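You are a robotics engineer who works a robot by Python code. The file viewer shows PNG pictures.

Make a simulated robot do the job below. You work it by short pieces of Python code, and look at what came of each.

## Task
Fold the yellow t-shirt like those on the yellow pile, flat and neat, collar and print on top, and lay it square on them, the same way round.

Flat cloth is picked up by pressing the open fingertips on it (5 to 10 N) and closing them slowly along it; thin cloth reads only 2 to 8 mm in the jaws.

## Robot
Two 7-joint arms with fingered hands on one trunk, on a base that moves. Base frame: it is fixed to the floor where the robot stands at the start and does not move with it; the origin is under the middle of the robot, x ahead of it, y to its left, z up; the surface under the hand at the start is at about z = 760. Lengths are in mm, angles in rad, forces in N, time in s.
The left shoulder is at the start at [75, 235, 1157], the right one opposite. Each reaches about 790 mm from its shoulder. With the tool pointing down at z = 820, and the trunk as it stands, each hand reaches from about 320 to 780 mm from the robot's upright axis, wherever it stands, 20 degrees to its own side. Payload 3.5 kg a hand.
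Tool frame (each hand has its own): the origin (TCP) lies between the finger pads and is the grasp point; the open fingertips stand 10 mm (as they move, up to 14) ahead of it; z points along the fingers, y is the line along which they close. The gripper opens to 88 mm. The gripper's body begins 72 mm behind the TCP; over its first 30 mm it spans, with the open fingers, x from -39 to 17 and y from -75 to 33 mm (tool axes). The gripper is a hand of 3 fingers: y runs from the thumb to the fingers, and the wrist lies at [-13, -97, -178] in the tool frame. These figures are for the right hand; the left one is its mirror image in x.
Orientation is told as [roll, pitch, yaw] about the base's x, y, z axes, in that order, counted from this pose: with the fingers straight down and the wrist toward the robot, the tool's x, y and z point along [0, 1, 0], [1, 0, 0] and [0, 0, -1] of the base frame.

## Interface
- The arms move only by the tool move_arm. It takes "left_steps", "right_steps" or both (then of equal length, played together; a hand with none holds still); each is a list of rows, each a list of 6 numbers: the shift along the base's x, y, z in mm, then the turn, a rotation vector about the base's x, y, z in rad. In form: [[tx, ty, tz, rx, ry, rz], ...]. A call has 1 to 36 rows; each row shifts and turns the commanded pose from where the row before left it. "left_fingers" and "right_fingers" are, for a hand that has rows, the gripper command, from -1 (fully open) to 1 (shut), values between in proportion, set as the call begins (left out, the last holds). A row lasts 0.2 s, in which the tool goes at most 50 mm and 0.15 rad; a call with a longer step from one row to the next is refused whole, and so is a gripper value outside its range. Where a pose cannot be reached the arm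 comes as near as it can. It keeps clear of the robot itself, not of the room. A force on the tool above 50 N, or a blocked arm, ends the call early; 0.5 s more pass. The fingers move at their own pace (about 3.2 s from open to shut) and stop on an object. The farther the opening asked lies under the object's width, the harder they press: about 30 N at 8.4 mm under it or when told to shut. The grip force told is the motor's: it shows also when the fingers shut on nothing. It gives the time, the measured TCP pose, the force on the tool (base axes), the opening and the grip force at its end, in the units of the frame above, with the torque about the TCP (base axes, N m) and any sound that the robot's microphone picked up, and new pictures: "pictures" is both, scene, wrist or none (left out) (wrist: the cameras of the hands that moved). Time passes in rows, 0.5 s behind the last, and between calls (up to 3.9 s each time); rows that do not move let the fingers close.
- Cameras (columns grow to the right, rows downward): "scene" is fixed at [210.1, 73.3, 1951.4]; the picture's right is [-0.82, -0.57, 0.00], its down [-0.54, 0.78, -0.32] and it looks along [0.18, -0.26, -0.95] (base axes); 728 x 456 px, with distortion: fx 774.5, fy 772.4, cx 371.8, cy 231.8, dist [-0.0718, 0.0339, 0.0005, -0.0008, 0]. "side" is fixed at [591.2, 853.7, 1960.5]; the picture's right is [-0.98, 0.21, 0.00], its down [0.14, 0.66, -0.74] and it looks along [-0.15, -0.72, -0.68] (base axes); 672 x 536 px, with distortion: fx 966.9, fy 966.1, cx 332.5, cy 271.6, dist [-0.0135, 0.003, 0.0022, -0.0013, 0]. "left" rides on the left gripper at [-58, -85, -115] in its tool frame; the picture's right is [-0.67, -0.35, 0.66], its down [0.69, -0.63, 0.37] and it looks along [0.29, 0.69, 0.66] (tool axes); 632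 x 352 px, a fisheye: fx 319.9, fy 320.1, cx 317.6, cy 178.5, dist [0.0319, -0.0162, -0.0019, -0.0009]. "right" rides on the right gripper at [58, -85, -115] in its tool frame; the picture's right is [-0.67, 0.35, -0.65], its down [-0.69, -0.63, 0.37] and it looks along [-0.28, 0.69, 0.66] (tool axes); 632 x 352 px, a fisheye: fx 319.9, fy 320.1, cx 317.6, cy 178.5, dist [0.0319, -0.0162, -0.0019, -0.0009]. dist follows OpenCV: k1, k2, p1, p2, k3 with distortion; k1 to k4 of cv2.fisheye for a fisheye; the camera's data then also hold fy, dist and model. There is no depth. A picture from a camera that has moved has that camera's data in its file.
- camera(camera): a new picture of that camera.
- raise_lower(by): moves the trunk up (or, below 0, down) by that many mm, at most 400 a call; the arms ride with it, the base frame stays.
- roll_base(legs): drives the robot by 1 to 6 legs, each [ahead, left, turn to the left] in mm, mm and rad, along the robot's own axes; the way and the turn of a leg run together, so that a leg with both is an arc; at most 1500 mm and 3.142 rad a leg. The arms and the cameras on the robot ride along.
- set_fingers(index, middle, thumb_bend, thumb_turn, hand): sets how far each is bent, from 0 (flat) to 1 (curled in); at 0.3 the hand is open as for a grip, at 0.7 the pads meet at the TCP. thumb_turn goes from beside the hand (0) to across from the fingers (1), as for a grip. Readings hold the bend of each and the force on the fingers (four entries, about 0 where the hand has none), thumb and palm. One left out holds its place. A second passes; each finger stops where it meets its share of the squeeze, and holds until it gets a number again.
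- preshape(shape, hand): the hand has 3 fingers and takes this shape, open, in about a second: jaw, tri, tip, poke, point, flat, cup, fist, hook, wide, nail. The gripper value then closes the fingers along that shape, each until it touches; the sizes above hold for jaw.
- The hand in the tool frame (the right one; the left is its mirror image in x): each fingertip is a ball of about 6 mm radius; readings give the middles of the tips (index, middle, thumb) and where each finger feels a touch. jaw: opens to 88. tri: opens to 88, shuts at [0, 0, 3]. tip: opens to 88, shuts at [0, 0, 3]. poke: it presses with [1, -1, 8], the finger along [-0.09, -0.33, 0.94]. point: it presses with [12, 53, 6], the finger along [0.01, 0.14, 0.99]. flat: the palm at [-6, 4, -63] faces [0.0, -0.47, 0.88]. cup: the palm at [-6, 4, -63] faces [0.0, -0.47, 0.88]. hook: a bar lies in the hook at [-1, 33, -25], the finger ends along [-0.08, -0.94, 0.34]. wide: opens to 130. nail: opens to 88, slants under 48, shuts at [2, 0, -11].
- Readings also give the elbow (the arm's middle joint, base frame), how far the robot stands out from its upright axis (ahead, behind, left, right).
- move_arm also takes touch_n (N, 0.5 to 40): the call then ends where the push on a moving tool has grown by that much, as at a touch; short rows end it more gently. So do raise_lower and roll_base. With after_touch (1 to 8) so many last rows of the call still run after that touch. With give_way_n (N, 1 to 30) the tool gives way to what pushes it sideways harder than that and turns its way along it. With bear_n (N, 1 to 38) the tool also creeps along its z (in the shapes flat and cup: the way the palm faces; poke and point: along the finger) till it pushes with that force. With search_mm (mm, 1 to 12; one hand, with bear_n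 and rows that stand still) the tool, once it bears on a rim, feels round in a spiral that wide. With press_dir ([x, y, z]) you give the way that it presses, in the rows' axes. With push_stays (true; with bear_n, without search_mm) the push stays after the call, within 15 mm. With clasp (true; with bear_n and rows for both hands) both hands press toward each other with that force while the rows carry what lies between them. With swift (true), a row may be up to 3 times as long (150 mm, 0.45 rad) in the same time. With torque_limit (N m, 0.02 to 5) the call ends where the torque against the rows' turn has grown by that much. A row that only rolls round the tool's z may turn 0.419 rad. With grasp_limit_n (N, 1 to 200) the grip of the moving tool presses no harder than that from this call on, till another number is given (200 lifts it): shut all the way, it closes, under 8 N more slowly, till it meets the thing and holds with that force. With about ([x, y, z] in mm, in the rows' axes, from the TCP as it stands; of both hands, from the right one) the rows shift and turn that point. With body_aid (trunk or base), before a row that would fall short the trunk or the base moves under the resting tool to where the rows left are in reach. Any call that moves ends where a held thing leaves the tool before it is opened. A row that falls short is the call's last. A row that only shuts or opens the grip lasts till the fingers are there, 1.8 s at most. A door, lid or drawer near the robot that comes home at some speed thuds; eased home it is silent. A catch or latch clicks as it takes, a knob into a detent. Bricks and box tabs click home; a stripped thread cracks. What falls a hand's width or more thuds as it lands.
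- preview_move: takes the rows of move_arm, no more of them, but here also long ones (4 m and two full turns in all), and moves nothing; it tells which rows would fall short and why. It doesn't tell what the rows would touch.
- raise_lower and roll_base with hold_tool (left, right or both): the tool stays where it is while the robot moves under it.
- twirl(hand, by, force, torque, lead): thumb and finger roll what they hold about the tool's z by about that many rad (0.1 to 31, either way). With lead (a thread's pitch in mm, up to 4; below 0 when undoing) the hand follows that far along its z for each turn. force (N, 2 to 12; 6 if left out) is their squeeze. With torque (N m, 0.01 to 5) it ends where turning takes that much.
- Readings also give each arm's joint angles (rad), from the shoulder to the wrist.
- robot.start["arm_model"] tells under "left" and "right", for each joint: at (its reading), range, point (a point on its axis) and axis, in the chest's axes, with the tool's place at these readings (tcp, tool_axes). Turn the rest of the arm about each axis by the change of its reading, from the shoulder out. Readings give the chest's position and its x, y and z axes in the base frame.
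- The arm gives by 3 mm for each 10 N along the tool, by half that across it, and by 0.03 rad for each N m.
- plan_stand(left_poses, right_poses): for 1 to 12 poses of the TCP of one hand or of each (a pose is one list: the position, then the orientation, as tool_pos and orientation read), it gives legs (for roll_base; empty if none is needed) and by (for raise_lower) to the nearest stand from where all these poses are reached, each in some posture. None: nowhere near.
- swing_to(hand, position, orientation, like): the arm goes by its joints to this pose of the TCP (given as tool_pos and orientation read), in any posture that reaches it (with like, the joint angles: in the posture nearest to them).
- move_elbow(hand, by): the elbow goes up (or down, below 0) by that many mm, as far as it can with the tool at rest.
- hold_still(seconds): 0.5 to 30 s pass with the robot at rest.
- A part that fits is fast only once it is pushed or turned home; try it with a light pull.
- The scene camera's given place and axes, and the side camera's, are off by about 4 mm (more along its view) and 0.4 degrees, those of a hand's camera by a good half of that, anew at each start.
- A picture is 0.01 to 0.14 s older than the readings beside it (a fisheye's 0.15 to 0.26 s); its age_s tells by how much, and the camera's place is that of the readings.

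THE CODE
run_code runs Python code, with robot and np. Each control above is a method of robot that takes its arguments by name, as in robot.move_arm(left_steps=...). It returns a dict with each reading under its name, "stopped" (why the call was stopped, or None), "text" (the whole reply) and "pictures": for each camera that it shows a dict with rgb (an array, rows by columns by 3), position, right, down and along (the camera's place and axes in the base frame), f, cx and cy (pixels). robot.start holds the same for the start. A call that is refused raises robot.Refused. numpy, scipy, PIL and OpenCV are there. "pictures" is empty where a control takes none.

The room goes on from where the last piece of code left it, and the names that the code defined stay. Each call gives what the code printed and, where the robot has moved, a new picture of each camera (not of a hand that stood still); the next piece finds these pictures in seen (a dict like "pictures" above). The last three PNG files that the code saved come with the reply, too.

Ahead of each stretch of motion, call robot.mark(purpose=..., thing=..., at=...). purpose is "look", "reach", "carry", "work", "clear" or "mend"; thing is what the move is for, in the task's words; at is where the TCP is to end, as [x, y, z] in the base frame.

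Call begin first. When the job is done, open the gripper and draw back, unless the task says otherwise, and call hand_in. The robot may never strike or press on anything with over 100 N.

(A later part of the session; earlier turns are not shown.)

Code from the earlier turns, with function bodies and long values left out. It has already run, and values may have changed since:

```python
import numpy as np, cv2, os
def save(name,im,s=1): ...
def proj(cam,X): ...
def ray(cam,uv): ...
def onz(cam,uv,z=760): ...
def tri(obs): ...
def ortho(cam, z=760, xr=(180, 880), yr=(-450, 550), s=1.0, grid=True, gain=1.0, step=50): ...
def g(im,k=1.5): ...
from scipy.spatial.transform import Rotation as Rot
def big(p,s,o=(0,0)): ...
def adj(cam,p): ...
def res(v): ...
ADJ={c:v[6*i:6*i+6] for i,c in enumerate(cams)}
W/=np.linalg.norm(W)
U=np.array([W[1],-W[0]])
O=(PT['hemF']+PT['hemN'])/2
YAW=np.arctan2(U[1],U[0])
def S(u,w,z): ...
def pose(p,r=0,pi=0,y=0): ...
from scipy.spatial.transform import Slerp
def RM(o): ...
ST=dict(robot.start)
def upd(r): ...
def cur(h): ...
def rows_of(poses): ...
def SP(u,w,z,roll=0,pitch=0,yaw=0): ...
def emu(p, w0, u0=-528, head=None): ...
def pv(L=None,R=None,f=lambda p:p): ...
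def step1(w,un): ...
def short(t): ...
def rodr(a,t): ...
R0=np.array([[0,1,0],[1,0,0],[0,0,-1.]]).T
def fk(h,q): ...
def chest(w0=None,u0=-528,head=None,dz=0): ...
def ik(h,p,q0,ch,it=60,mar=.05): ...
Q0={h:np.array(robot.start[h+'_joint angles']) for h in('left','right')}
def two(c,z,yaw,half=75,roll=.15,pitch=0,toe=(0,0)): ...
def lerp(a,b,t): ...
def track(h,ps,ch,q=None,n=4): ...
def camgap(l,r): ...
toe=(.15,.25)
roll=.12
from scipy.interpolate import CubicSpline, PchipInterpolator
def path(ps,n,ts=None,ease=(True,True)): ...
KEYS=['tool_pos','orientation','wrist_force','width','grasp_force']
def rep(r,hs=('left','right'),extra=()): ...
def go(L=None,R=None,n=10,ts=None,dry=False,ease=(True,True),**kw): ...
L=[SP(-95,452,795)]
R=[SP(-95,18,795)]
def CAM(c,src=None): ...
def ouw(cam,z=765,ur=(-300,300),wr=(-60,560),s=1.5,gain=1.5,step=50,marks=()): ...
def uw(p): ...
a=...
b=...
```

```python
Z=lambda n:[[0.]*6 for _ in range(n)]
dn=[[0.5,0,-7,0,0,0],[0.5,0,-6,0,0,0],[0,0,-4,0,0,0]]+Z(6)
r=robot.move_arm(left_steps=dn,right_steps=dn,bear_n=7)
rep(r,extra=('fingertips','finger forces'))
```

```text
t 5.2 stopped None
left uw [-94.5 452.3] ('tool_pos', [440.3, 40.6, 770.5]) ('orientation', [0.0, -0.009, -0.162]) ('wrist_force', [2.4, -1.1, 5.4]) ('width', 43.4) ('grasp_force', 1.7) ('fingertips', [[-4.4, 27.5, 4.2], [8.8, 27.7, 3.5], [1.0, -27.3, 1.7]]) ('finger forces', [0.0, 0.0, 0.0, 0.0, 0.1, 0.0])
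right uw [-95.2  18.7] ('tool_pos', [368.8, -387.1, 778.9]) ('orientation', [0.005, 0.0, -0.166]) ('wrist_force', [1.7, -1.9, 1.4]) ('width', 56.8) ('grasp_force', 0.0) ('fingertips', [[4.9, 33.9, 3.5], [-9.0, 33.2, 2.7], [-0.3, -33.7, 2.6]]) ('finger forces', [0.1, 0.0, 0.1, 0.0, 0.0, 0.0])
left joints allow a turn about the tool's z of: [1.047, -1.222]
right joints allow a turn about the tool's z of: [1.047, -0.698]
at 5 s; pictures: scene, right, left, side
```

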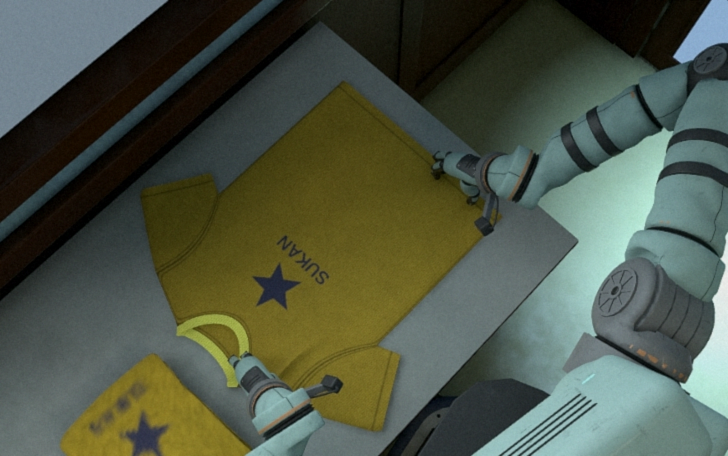

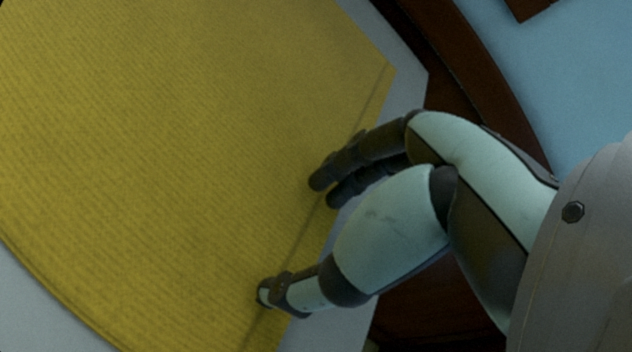

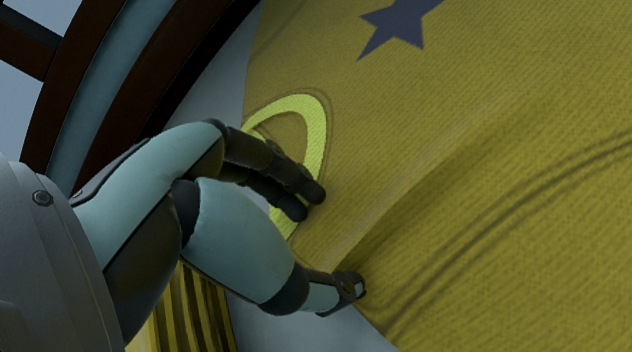

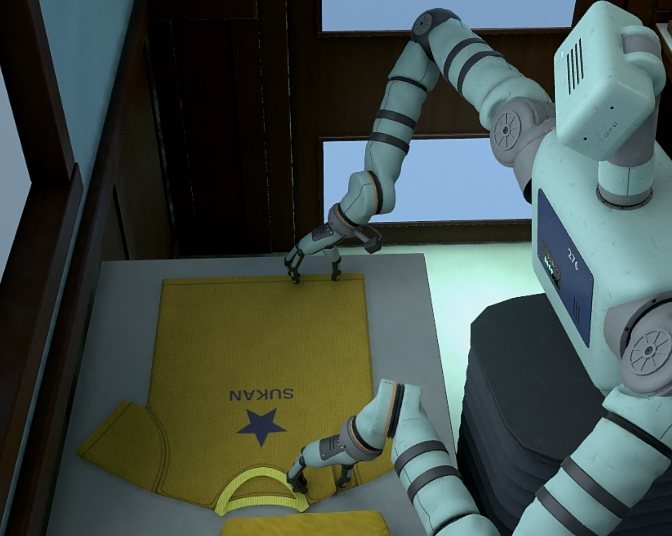

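```python
print(r['text'])
r=robot.move_arm(right_steps=[[0,0,-3,0,0,0],[0,0,-2,0,0,0]]+Z(5),bear_n=7)
rep(r,extra=('fingertips','finger forces'))
```

```text
clock: 5.2
left_tool_pos: [440.3, 40.6, 770.5]
left_orientation: [0.0, -0.009, -0.162]
left_wrist_force: [2.4, -1.1, 5.4]
left_mean force: [1.21, -0.58, 5.06]
left_torque: [-0.02, -0.09, 0.06]
left_width: 43.4
left_grasp_force: 1.7
left_shape: jaw
left_bend: [0.49, 0.51, 0.5, 1.0]
left_finger forces: [0.0, 0.0, 0.0, 0.0, 0.1, 0.0]
left_fingertips: [[-4.4, 27.5, 4.2], [8.8, 27.7, 3.5], [1.0, -27.3, 1.7]]
left_joint angles: [0.885, 0.595, -1.196, 1.946, 0.766, -1.676, 1.824]
left_elbow: [280.0, 350.0, 963.0]
right_tool_pos: [368.8, -387.1, 778.9]
right_orientation: [0.005, 0.0, -0.166]
right_wrist_force: [1.7, -1.9, 1.4]
right_mean force: [1.15, -1.33, 2.22]
right_torque: [0.31, 0.63, 0.2]
right_width: 56.8
right_grasp_force: 0.0
right_shape: jaw
right_bend: [0.44, 0.45, 0.44, 0.99]
right_finger forces: [0.1, 0.0, 0.1, 0.0, 0.0, 0.0]
right_fingertips: [[4.9, 33.9, 3.5], [-9.0, 33.2, 2.7], [-0.3, -33.7, 2.6]]
right_joint angles: [0.579, 1.656, -1.243, 2.224, 0.41, -0.88, 1.962]
right_elbow: [123.0, -536.0, 1153.0]
left joints allow a turn about the tool's z of: [1.047, -1.222]
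right joints allow a turn about the tool's z of: [1.047, -0.698]
trunk travel left (down, up): [-223.0, 231.0]
robot x, y, heading: [-5.7, -0.4, -0.002]
stands out: [500.0, 230.0, 410.0, 610.0]
chest position: [14.7, -1.5, 1147.0]
chest axes: [[0.9898, 0.0001, -0.1427], [0.0, 1.0, 0.0013], [0.1427, -0.0013, 0.9898]]
t 7.0 stopped None
left uw [-94.8 452.6] ('tool_pos', [440.0, 40.9, 770.8]) ('orientation', [0.0, -0.005, -0.162]) ('wrist_force', [2.6, -1.0, 6.1]) ('width', 42.3) ('grasp_force', 0.5) ('fingertips', [[-4.4, 27.5, 4.2], [9.3, 27.1, 2.6], [0.1, -26.8, 2.6]]) ('finger forces', [0.1, 0.0, 0.0, 0.0, 0.0, 0.0])
right uw [-95.  19.] ('tool_pos', [369.0, -386.8, 771.1]) ('orientation', [0.004, -0.004, -0.166]) ('wrist_force', [1.8, -1.0, 8.3]) ('width', 55.3) ('grasp_force', 0.2) ('fingertips', [[4.4, 32.4, 2.8], [-9.0, 33.2, 2.7], [-0.3, -33.7, 2.6]]) ('finger forces', [0.1, 0.0, 0.0, 0.0, 0.0, 0.0])
right joints allow a turn about the tool's z of: [1.047, -0.698]
at 7 s; pictures: scene, right, side
```

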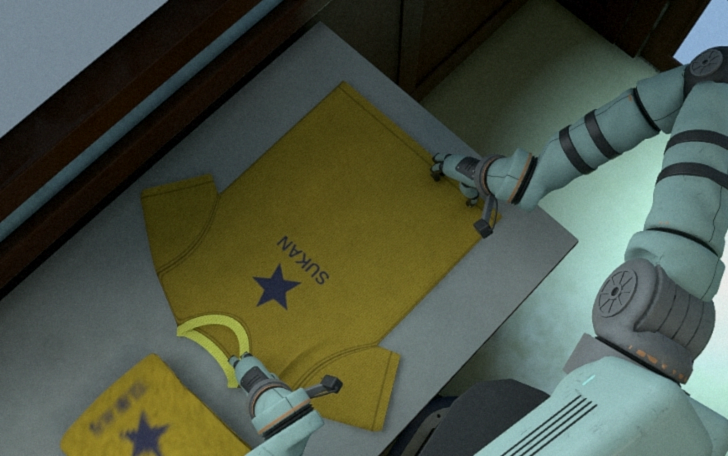

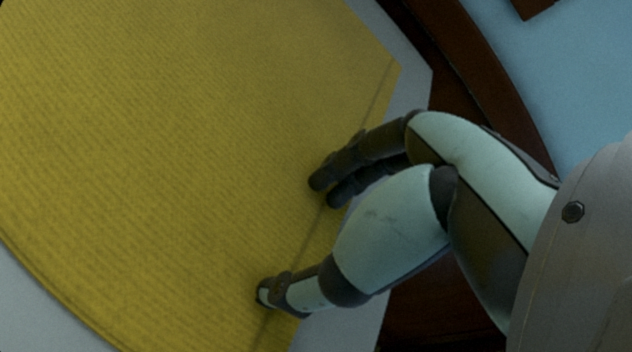

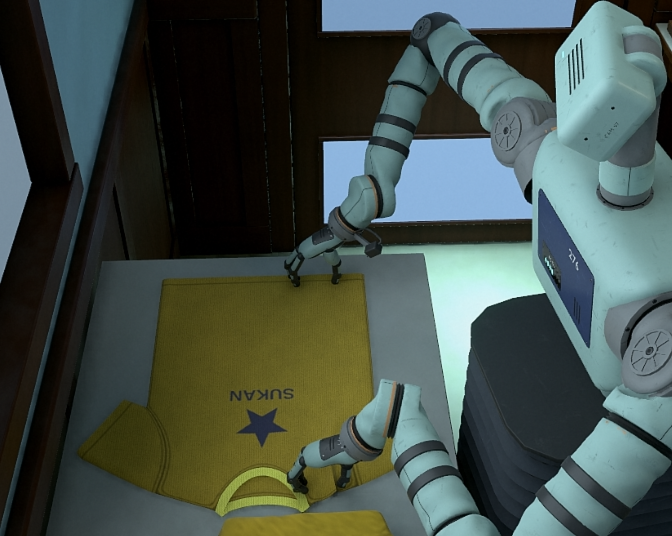

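```python
r=robot.move_arm(left_steps=Z(10),right_steps=Z(10),left_fingers=1,right_fingers=1,bear_n=7)
rep(r,extra=('fingertips','finger forces'))
```

```text
t 11.6 stopped None
left uw [-95.3 452.3] ('tool_pos', [439.5, 40.7, 770.5]) ('orientation', [-0.002, -0.005, -0.164]) ('wrist_force', [0.2, -1.0, 6.6]) ('width', 7.5) ('grasp_force', 29.9) ('fingertips', [[-4.4, 11.3, 3.0], [8.9, 7.6, 2.2], [-3.1, -3.1, -1.6]]) ('finger forces', [0.0, 0.0, 0.0, 0.0, 0.0, 0.0])
right uw [-95.8  19. ] ('tool_pos', [368.2, -386.7, 771.5]) ('orientation', [0.004, 0.0, -0.166]) ('wrist_force', [1.2, -0.6, 7.4]) ('width', 0.0) ('grasp_force', 29.7) ('fingertips', [[4.7, 1.9, 2.2], [-8.9, 1.8, 2.9], [-0.4, -12.8, 2.5]]) ('finger forces', [0.1, 0.0, 0.1, 0.0, 0.0, 0.0])
left joints allow a turn about the tool's z of: [1.047, -1.222]
right joints allow a turn about the tool's z of: [1.047, -0.698]
at 12 s; pictures: scene, right, left, side
```

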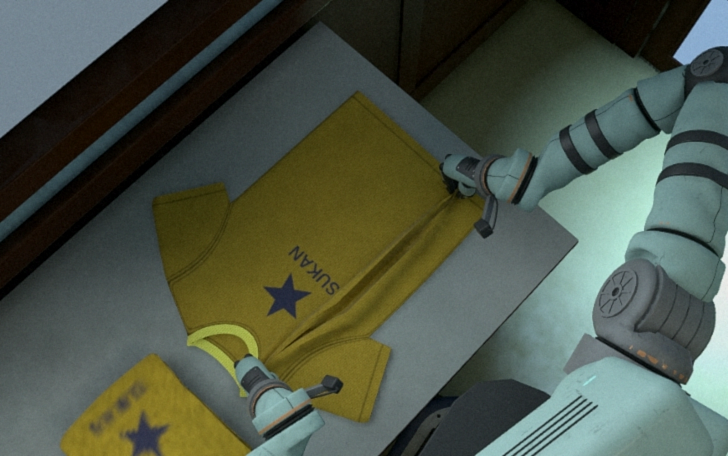

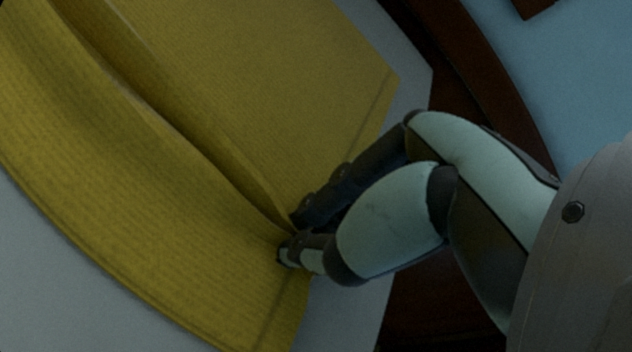

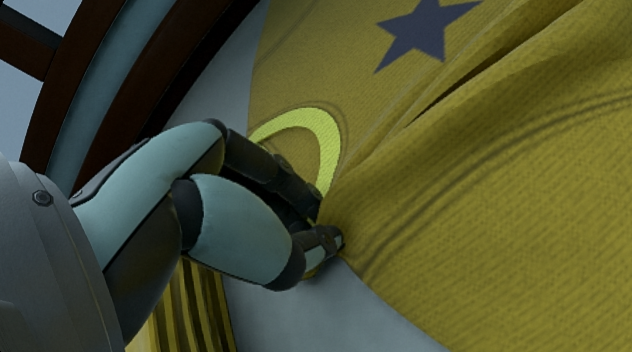

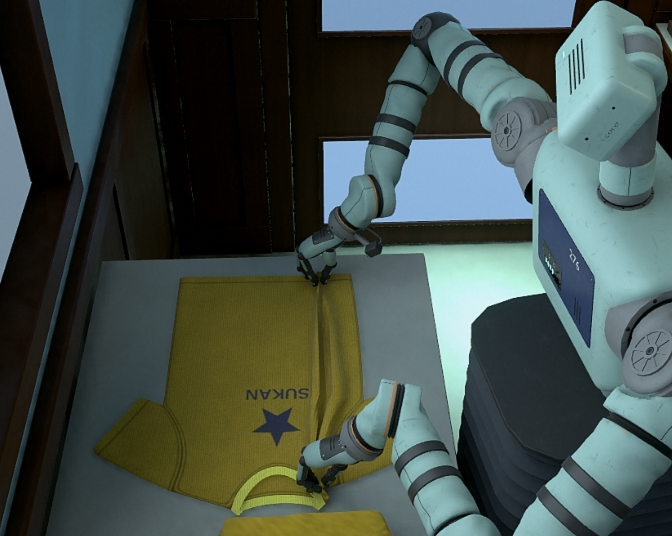

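```python
save('a.png',np.hstack([g(seen['right']['rgb'][150:320,220:390],2.2),g(seen['left']['rgb'][140:310,240:410],2.2)]),4)
save('b.png',ouw(CAM('scene'),764,s=1.6))
RHO=np.radians(10);SPAN=436.
# strip frame: a across (away from robot), b along (towards collar); origin at the middle of the near crease
CC=np.array([-100.,232.])
def Fp(a,b,z,pitch=0,rho=None):
    rho=RHO if rho is None else rho
    p=CC+a*np.array([np.cos(rho),np.sin(rho)])+b*np.array([-np.sin(rho),np.cos(rho)])
    return SP(p[0],p[1],z,0,pitch,rho)
def pair(a,z,pitch=0,rho=None,span=None):
    span=SPAN if span is None else span
    return Fp(a,span/2,z,pitch,rho),Fp(a,-span/2,z,pitch,rho)
seq=[pair(10,870,rho=0),pair(5,1000,rho=RHO/2),pair(-5,1130),pair(195,945),pair(20,785,-.5)]
go([s[0] for s in seq],[s[1] for s in seq],n=36,dry=True)
```

```text
{'left_steps': (np.float64(46.6), np.float64(0.053)), 'right_steps': (np.float64(45.5), np.float64(0.053))}
every row is in reach
left fingertips at the last pose, as now bent (base frame): [[427.0, 39.0, 783.0], [423.0, 52.0, 782.0], [413.0, 40.0, 780.0]]
right fingertips at the last pose, as now bent (base frame): [[424.0, -389.0, 780.0], [425.0, -403.0, 781.0], [412.0, -394.0, 773.0]]
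at 12 s; pictures: scene, side, a.png, b.png
```

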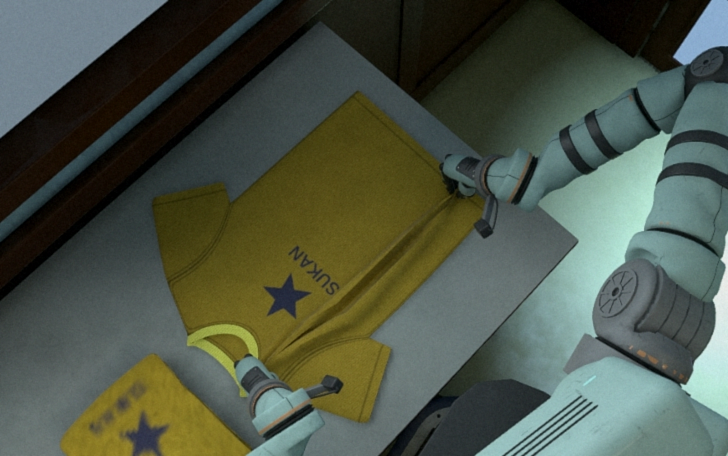

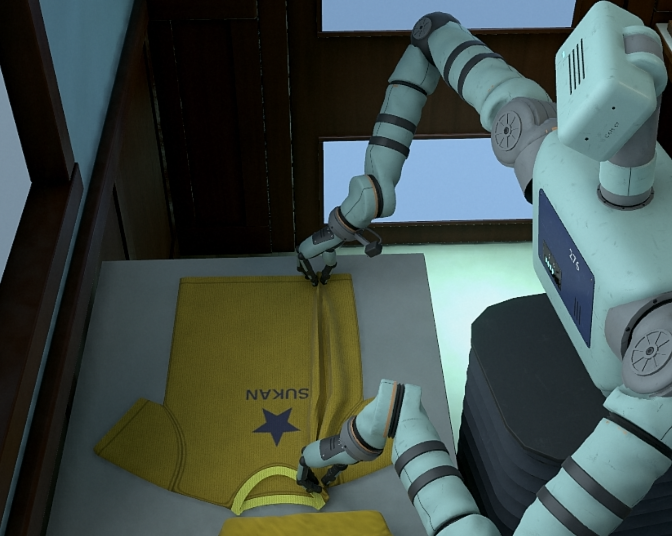

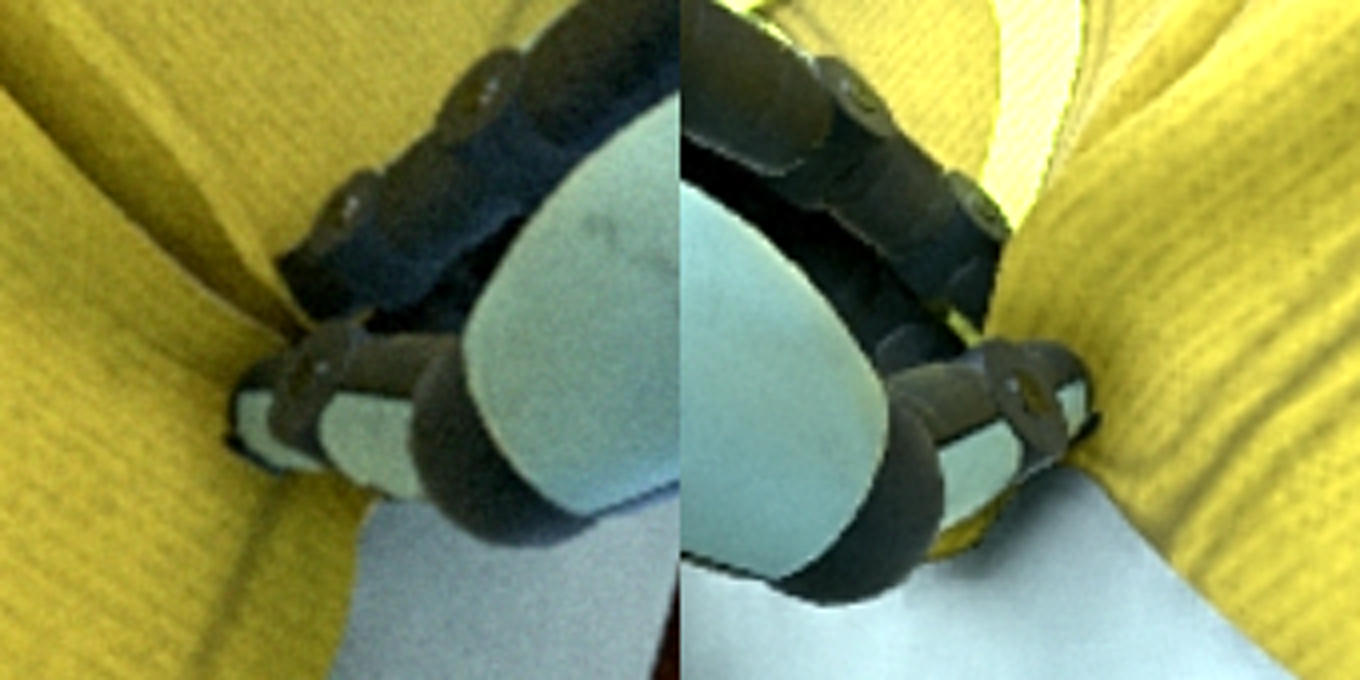

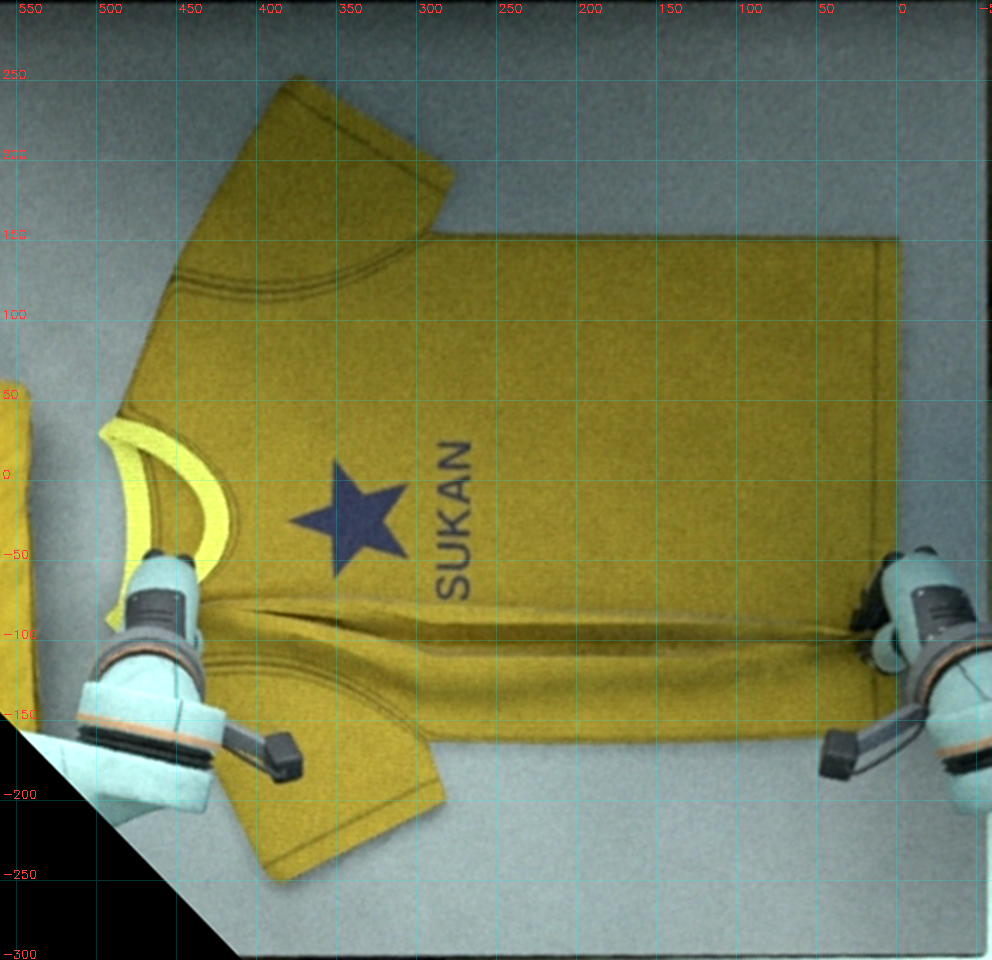

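```python
robot.mark(purpose='work',thing='yellow t-shirt: fold both sides under',at=pair(20,785)[0][:3].tolist())
r=go([SP(-93,453.5,890)],[SP(-93,18,890)],n=8)
```

```text
t 13.9 stopped None
left uw [-92.7 453.5] ('tool_pos', [442.2, 41.5, 886.0]) ('orientation', [0.002, -0.002, -0.162]) ('wrist_force', [0.6, -1.2, -1.2]) ('width', 5.4) ('grasp_force', 30.2) ('fingertips', [[-5.5, 11.3, 2.8], [7.3, 7.9, 3.4], [-3.8, -3.1, -0.3]])
right uw [-91.7  17.9] ('tool_pos', [372.1, -388.4, 888.4]) ('orientation', [-0.004, 0.002, -0.159]) ('wrist_force', [1.0, 0.4, -1.2]) ('width', 0.0) ('grasp_force', 30.0) ('fingertips', [[4.7, 1.9, 2.2], [-8.9, 1.8, 2.9], [-0.4, -12.8, 2.5]])
left joints allow a turn about the tool's z of: [5.585, -0.524]
right joints allow a turn about the tool's z of: [0.873, -0.349]
at 14 s; pictures: scene, right, left, side
```

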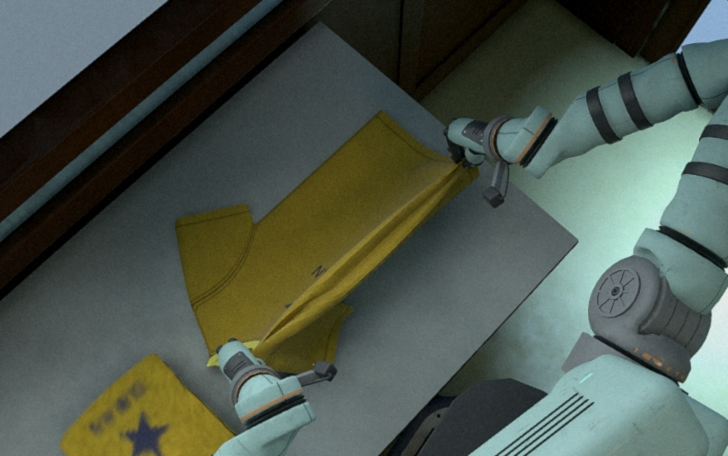

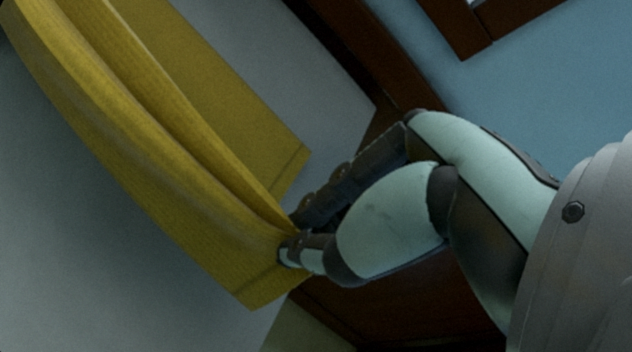

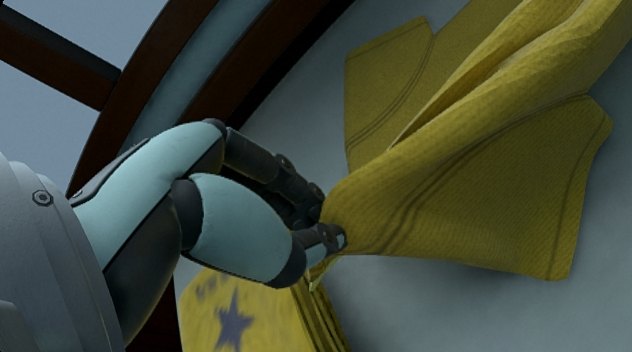

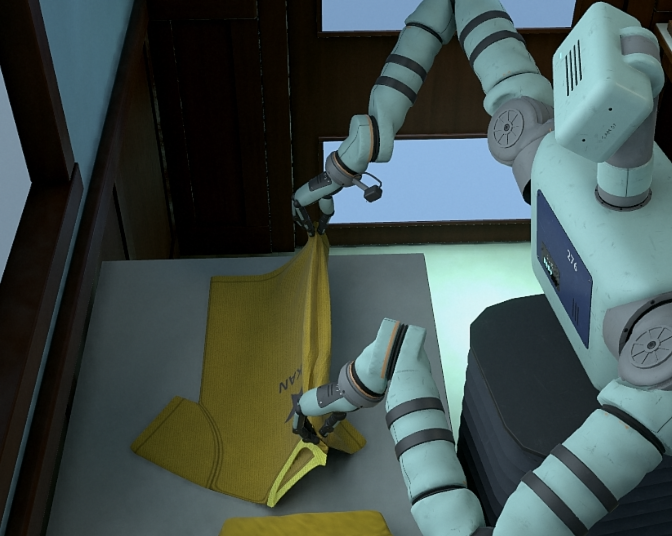

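```python
save('a.png',g(seen['side']['rgb'][190:520,200:420],1.8),4)
save('b.png',g(seen['right']['rgb'][0:330,0:400],2.0),3.5)
save('c.png',g(seen['left']['rgb'][0:330,250:632],1.8),3.5)
```

```text
at 14 s; pictures: a.png, b.png, c.png
```

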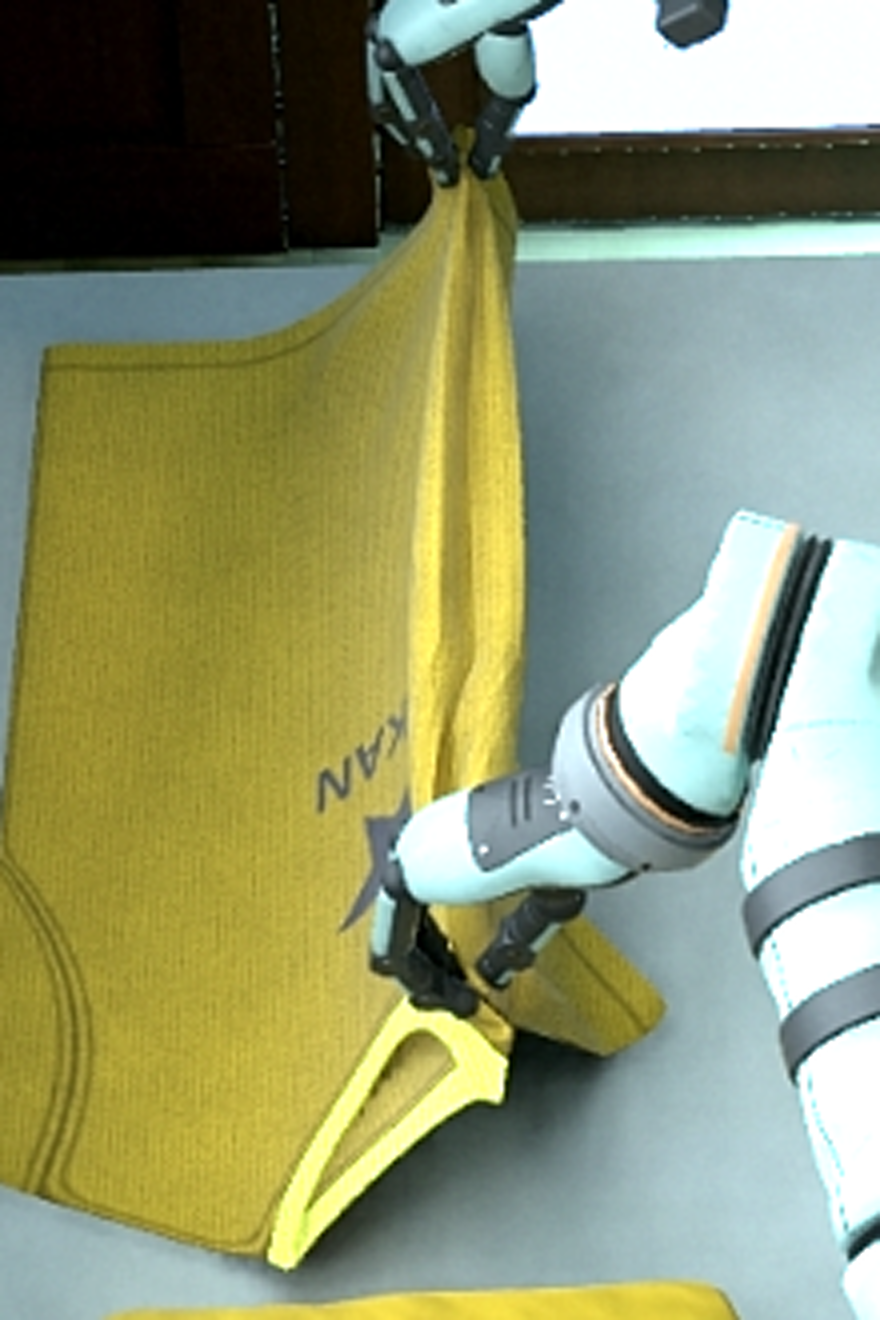

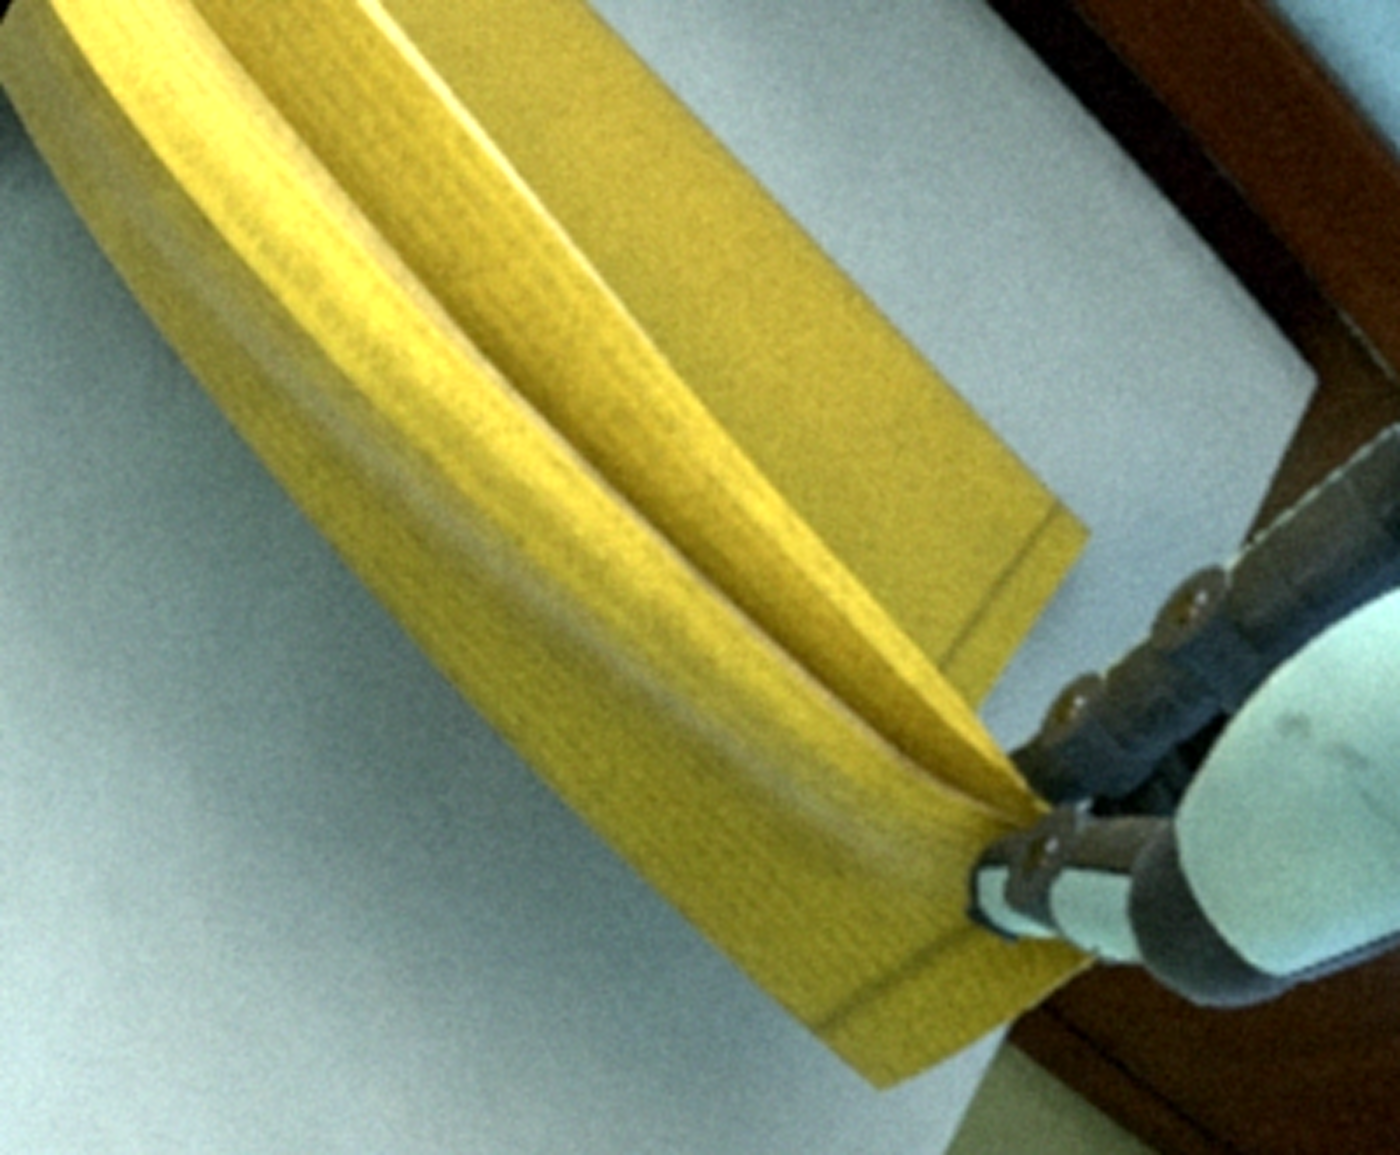

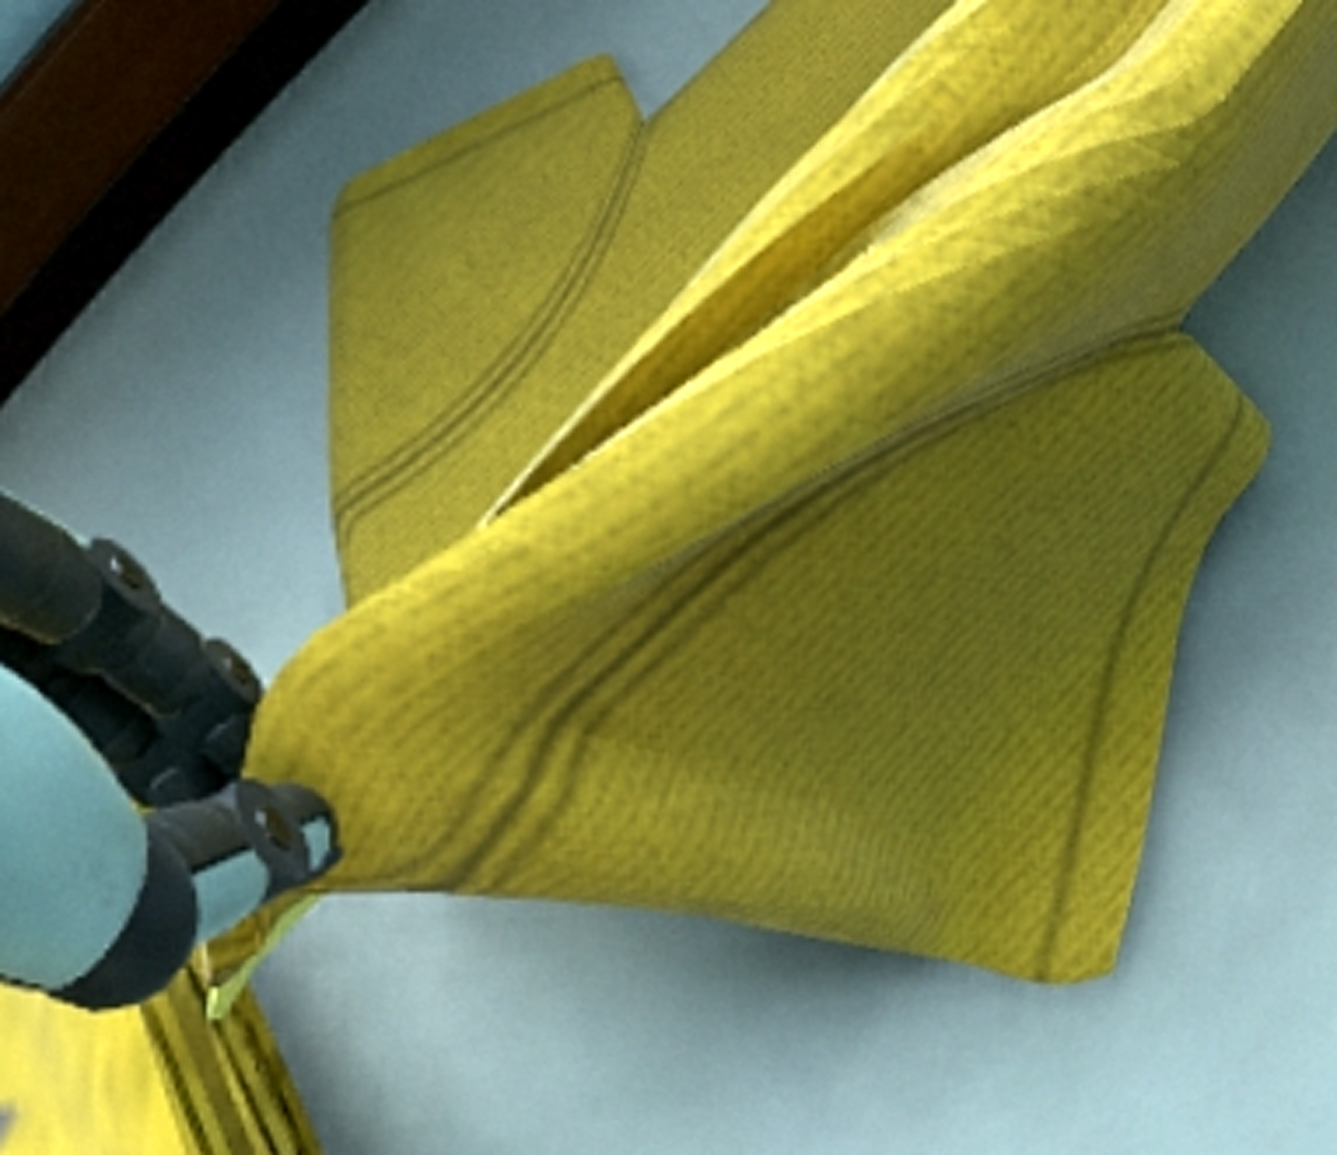

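```python
def pinch(h):
    t=np.array(ST[h+'_fingertips']);m=(t[0]+t[2])/2 if h=='left' else ((t[0]+t[1])/2+t[2])/2
    return np.array(ST[h+'_tool_pos'])+RM(ST[h+'_orientation']).apply(R0@m)
def overlay(c,lines,crop,s,gain=1.8):
    cam=CAM(c);im=cv2.resize(g(cam['rgb'][crop[0]:crop[1],crop[2]:crop[3]],gain),None,fx=s,fy=s,interpolation=cv2.INTER_CUBIC)
    for X,col in lines:
        for p in (proj(cam,X)-[crop[2],crop[0]]+.5)*s-.5: cv2.circle(im,(int(p[0]),int(p[1])),2,col,-1)
    return im
a,b=pinch('left'),pinch('right');t=np.linspace(0,1,23)[:,None];ln=a+(b-a)*t
lines=[(ln,(255,0,0)),(ln-[0,0,20],(0,0,255)),(ln-[0,0,40],(0,255,255))]
save('a.png',overlay('scene',lines,(100,400,200,520),3.5))
save('b.png',overlay('right',lines,(0,330,0,400),3))
save('c.png',overlay('left',lines,(0,330,250,632),3))
```

```text
at 14 s; pictures: a.png, b.png, c.png
```

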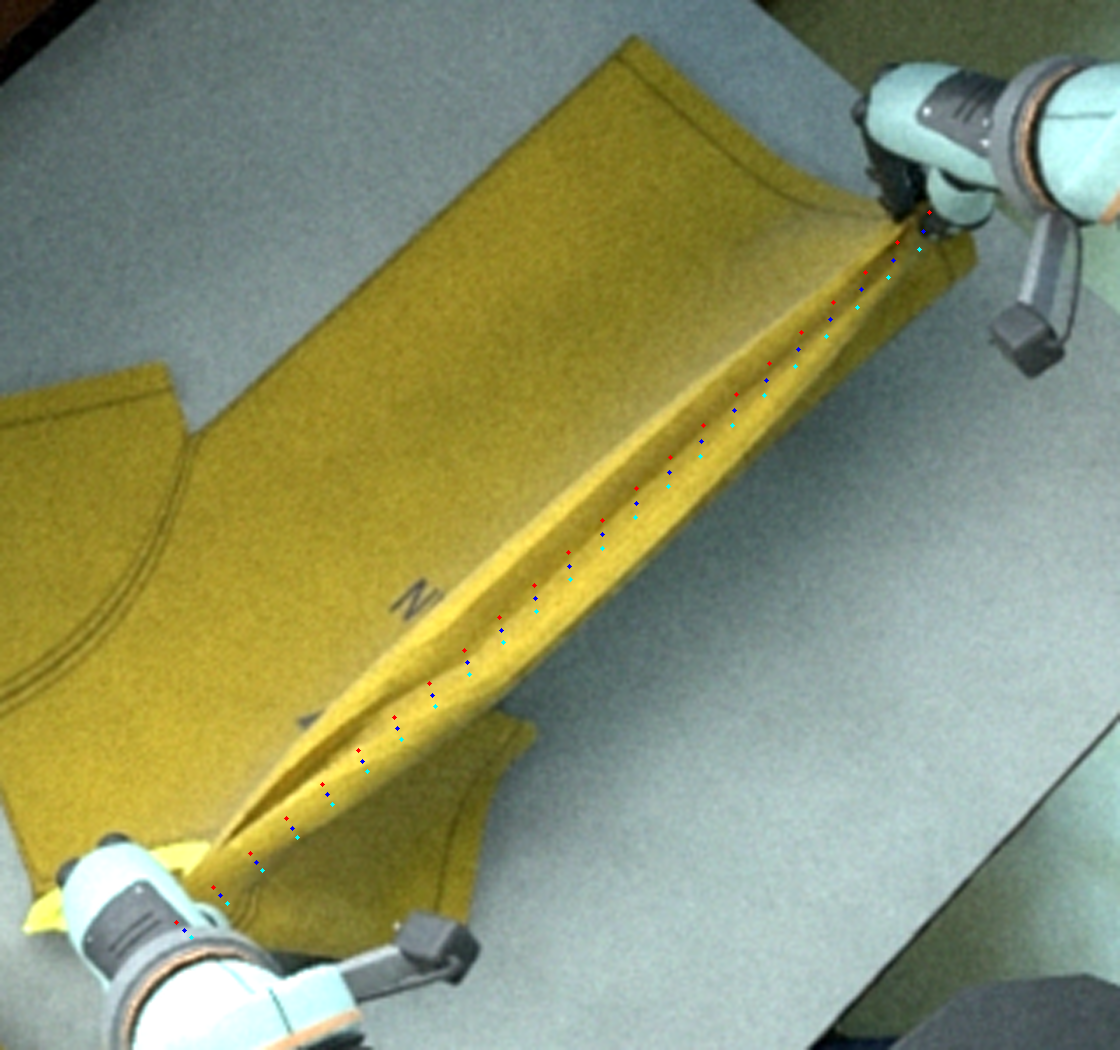

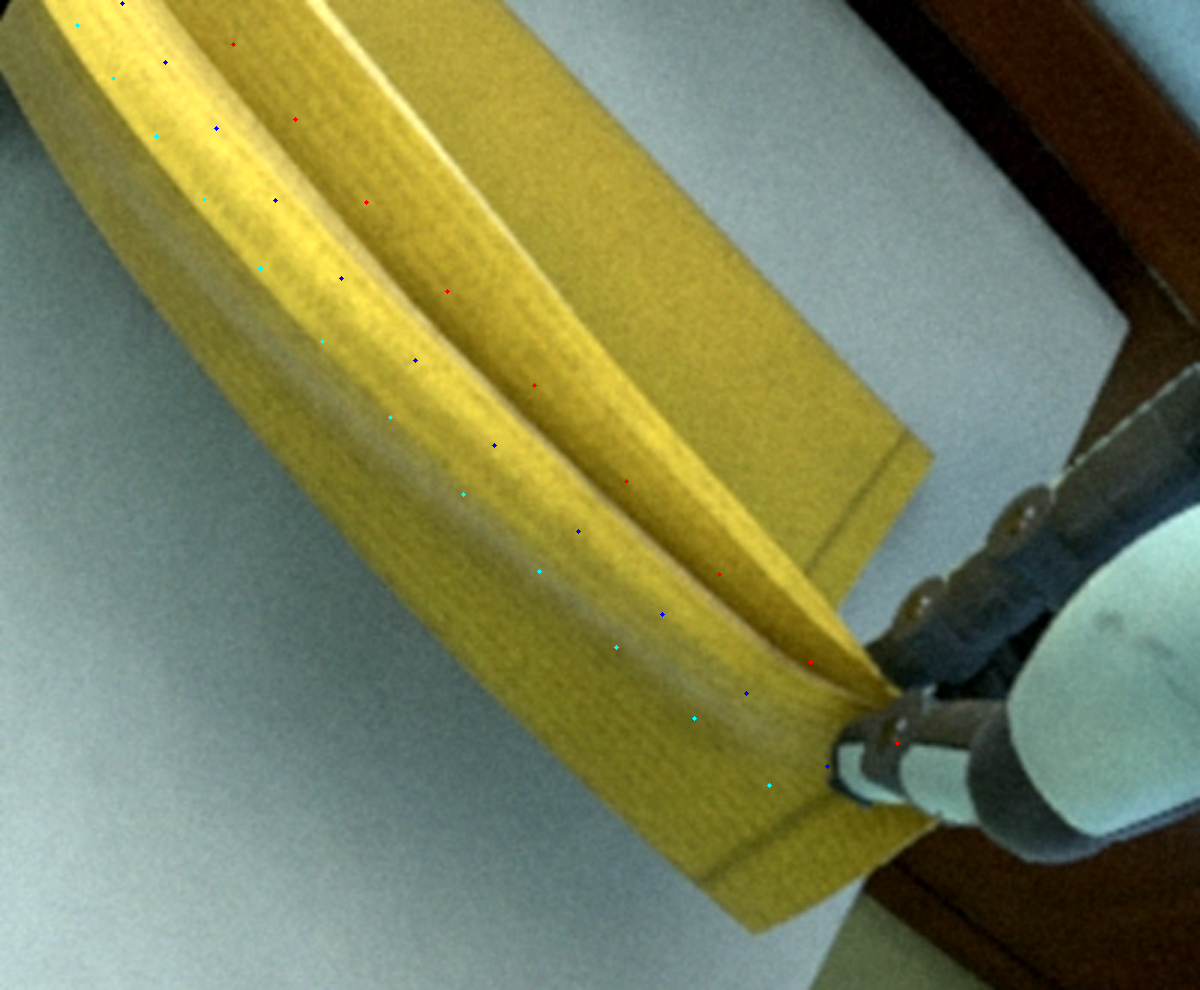

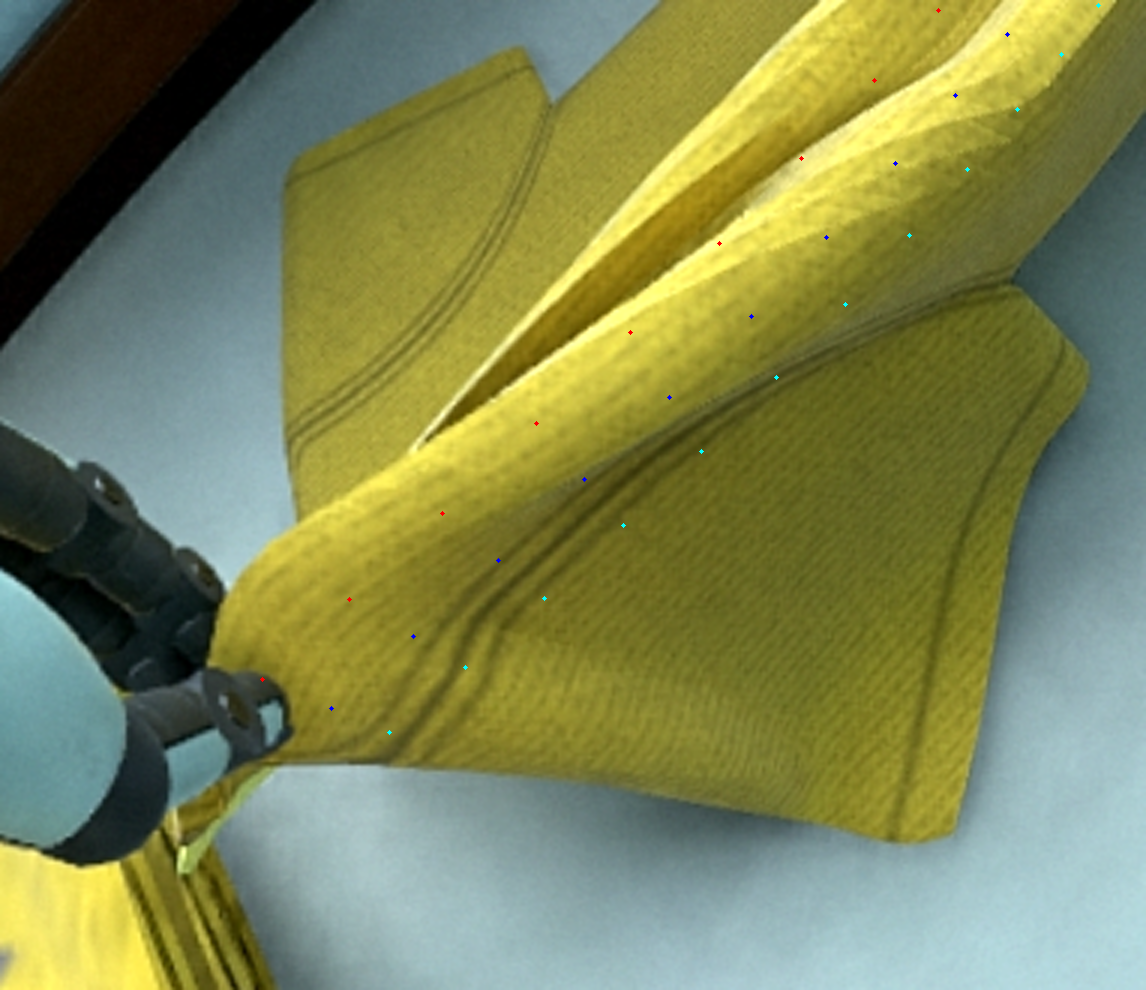

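```python
SPAN=440.
seq=[pair(5,1010,rho=RHO/2),pair(-5,1135)]
r=go([s[0] for s in seq],[s[1] for s in seq],n=13)
save('a.png',g(seen['side']['rgb'][60:500,180:460],1.8),3)
```

```text
t 17.9 stopped None
left uw [-144.   447.9] ('tool_pos', [390.7, 44.3, 1134.8]) ('orientation', [0.0, 0.004, 0.009]) ('wrist_force', [-0.5, -3.1, -2.4]) ('width', 5.4) ('grasp_force', 30.0) ('fingertips', [[-5.5, 11.3, 2.8], [7.3, 7.9, 3.4], [-3.8, -3.1, -0.3]])
right uw [-66.9  14.3] ('tool_pos', [396.0, -396.1, 1134.1]) ('orientation', [-0.002, -0.004, 0.005]) ('wrist_force', [0.7, 1.2, 0.6]) ('width', 0.0) ('grasp_force', 30.4) ('fingertips', [[4.7, 1.9, 2.2], [-8.8, 0.3, 3.3], [1.1, -13.0, 2.6]])
left joints allow a turn about the tool's z of: [2.094, -1.047]
right joints allow a turn about the tool's z of: [1.745, -0.873]
at 18 s; pictures: scene, right, left, side, a.png
```

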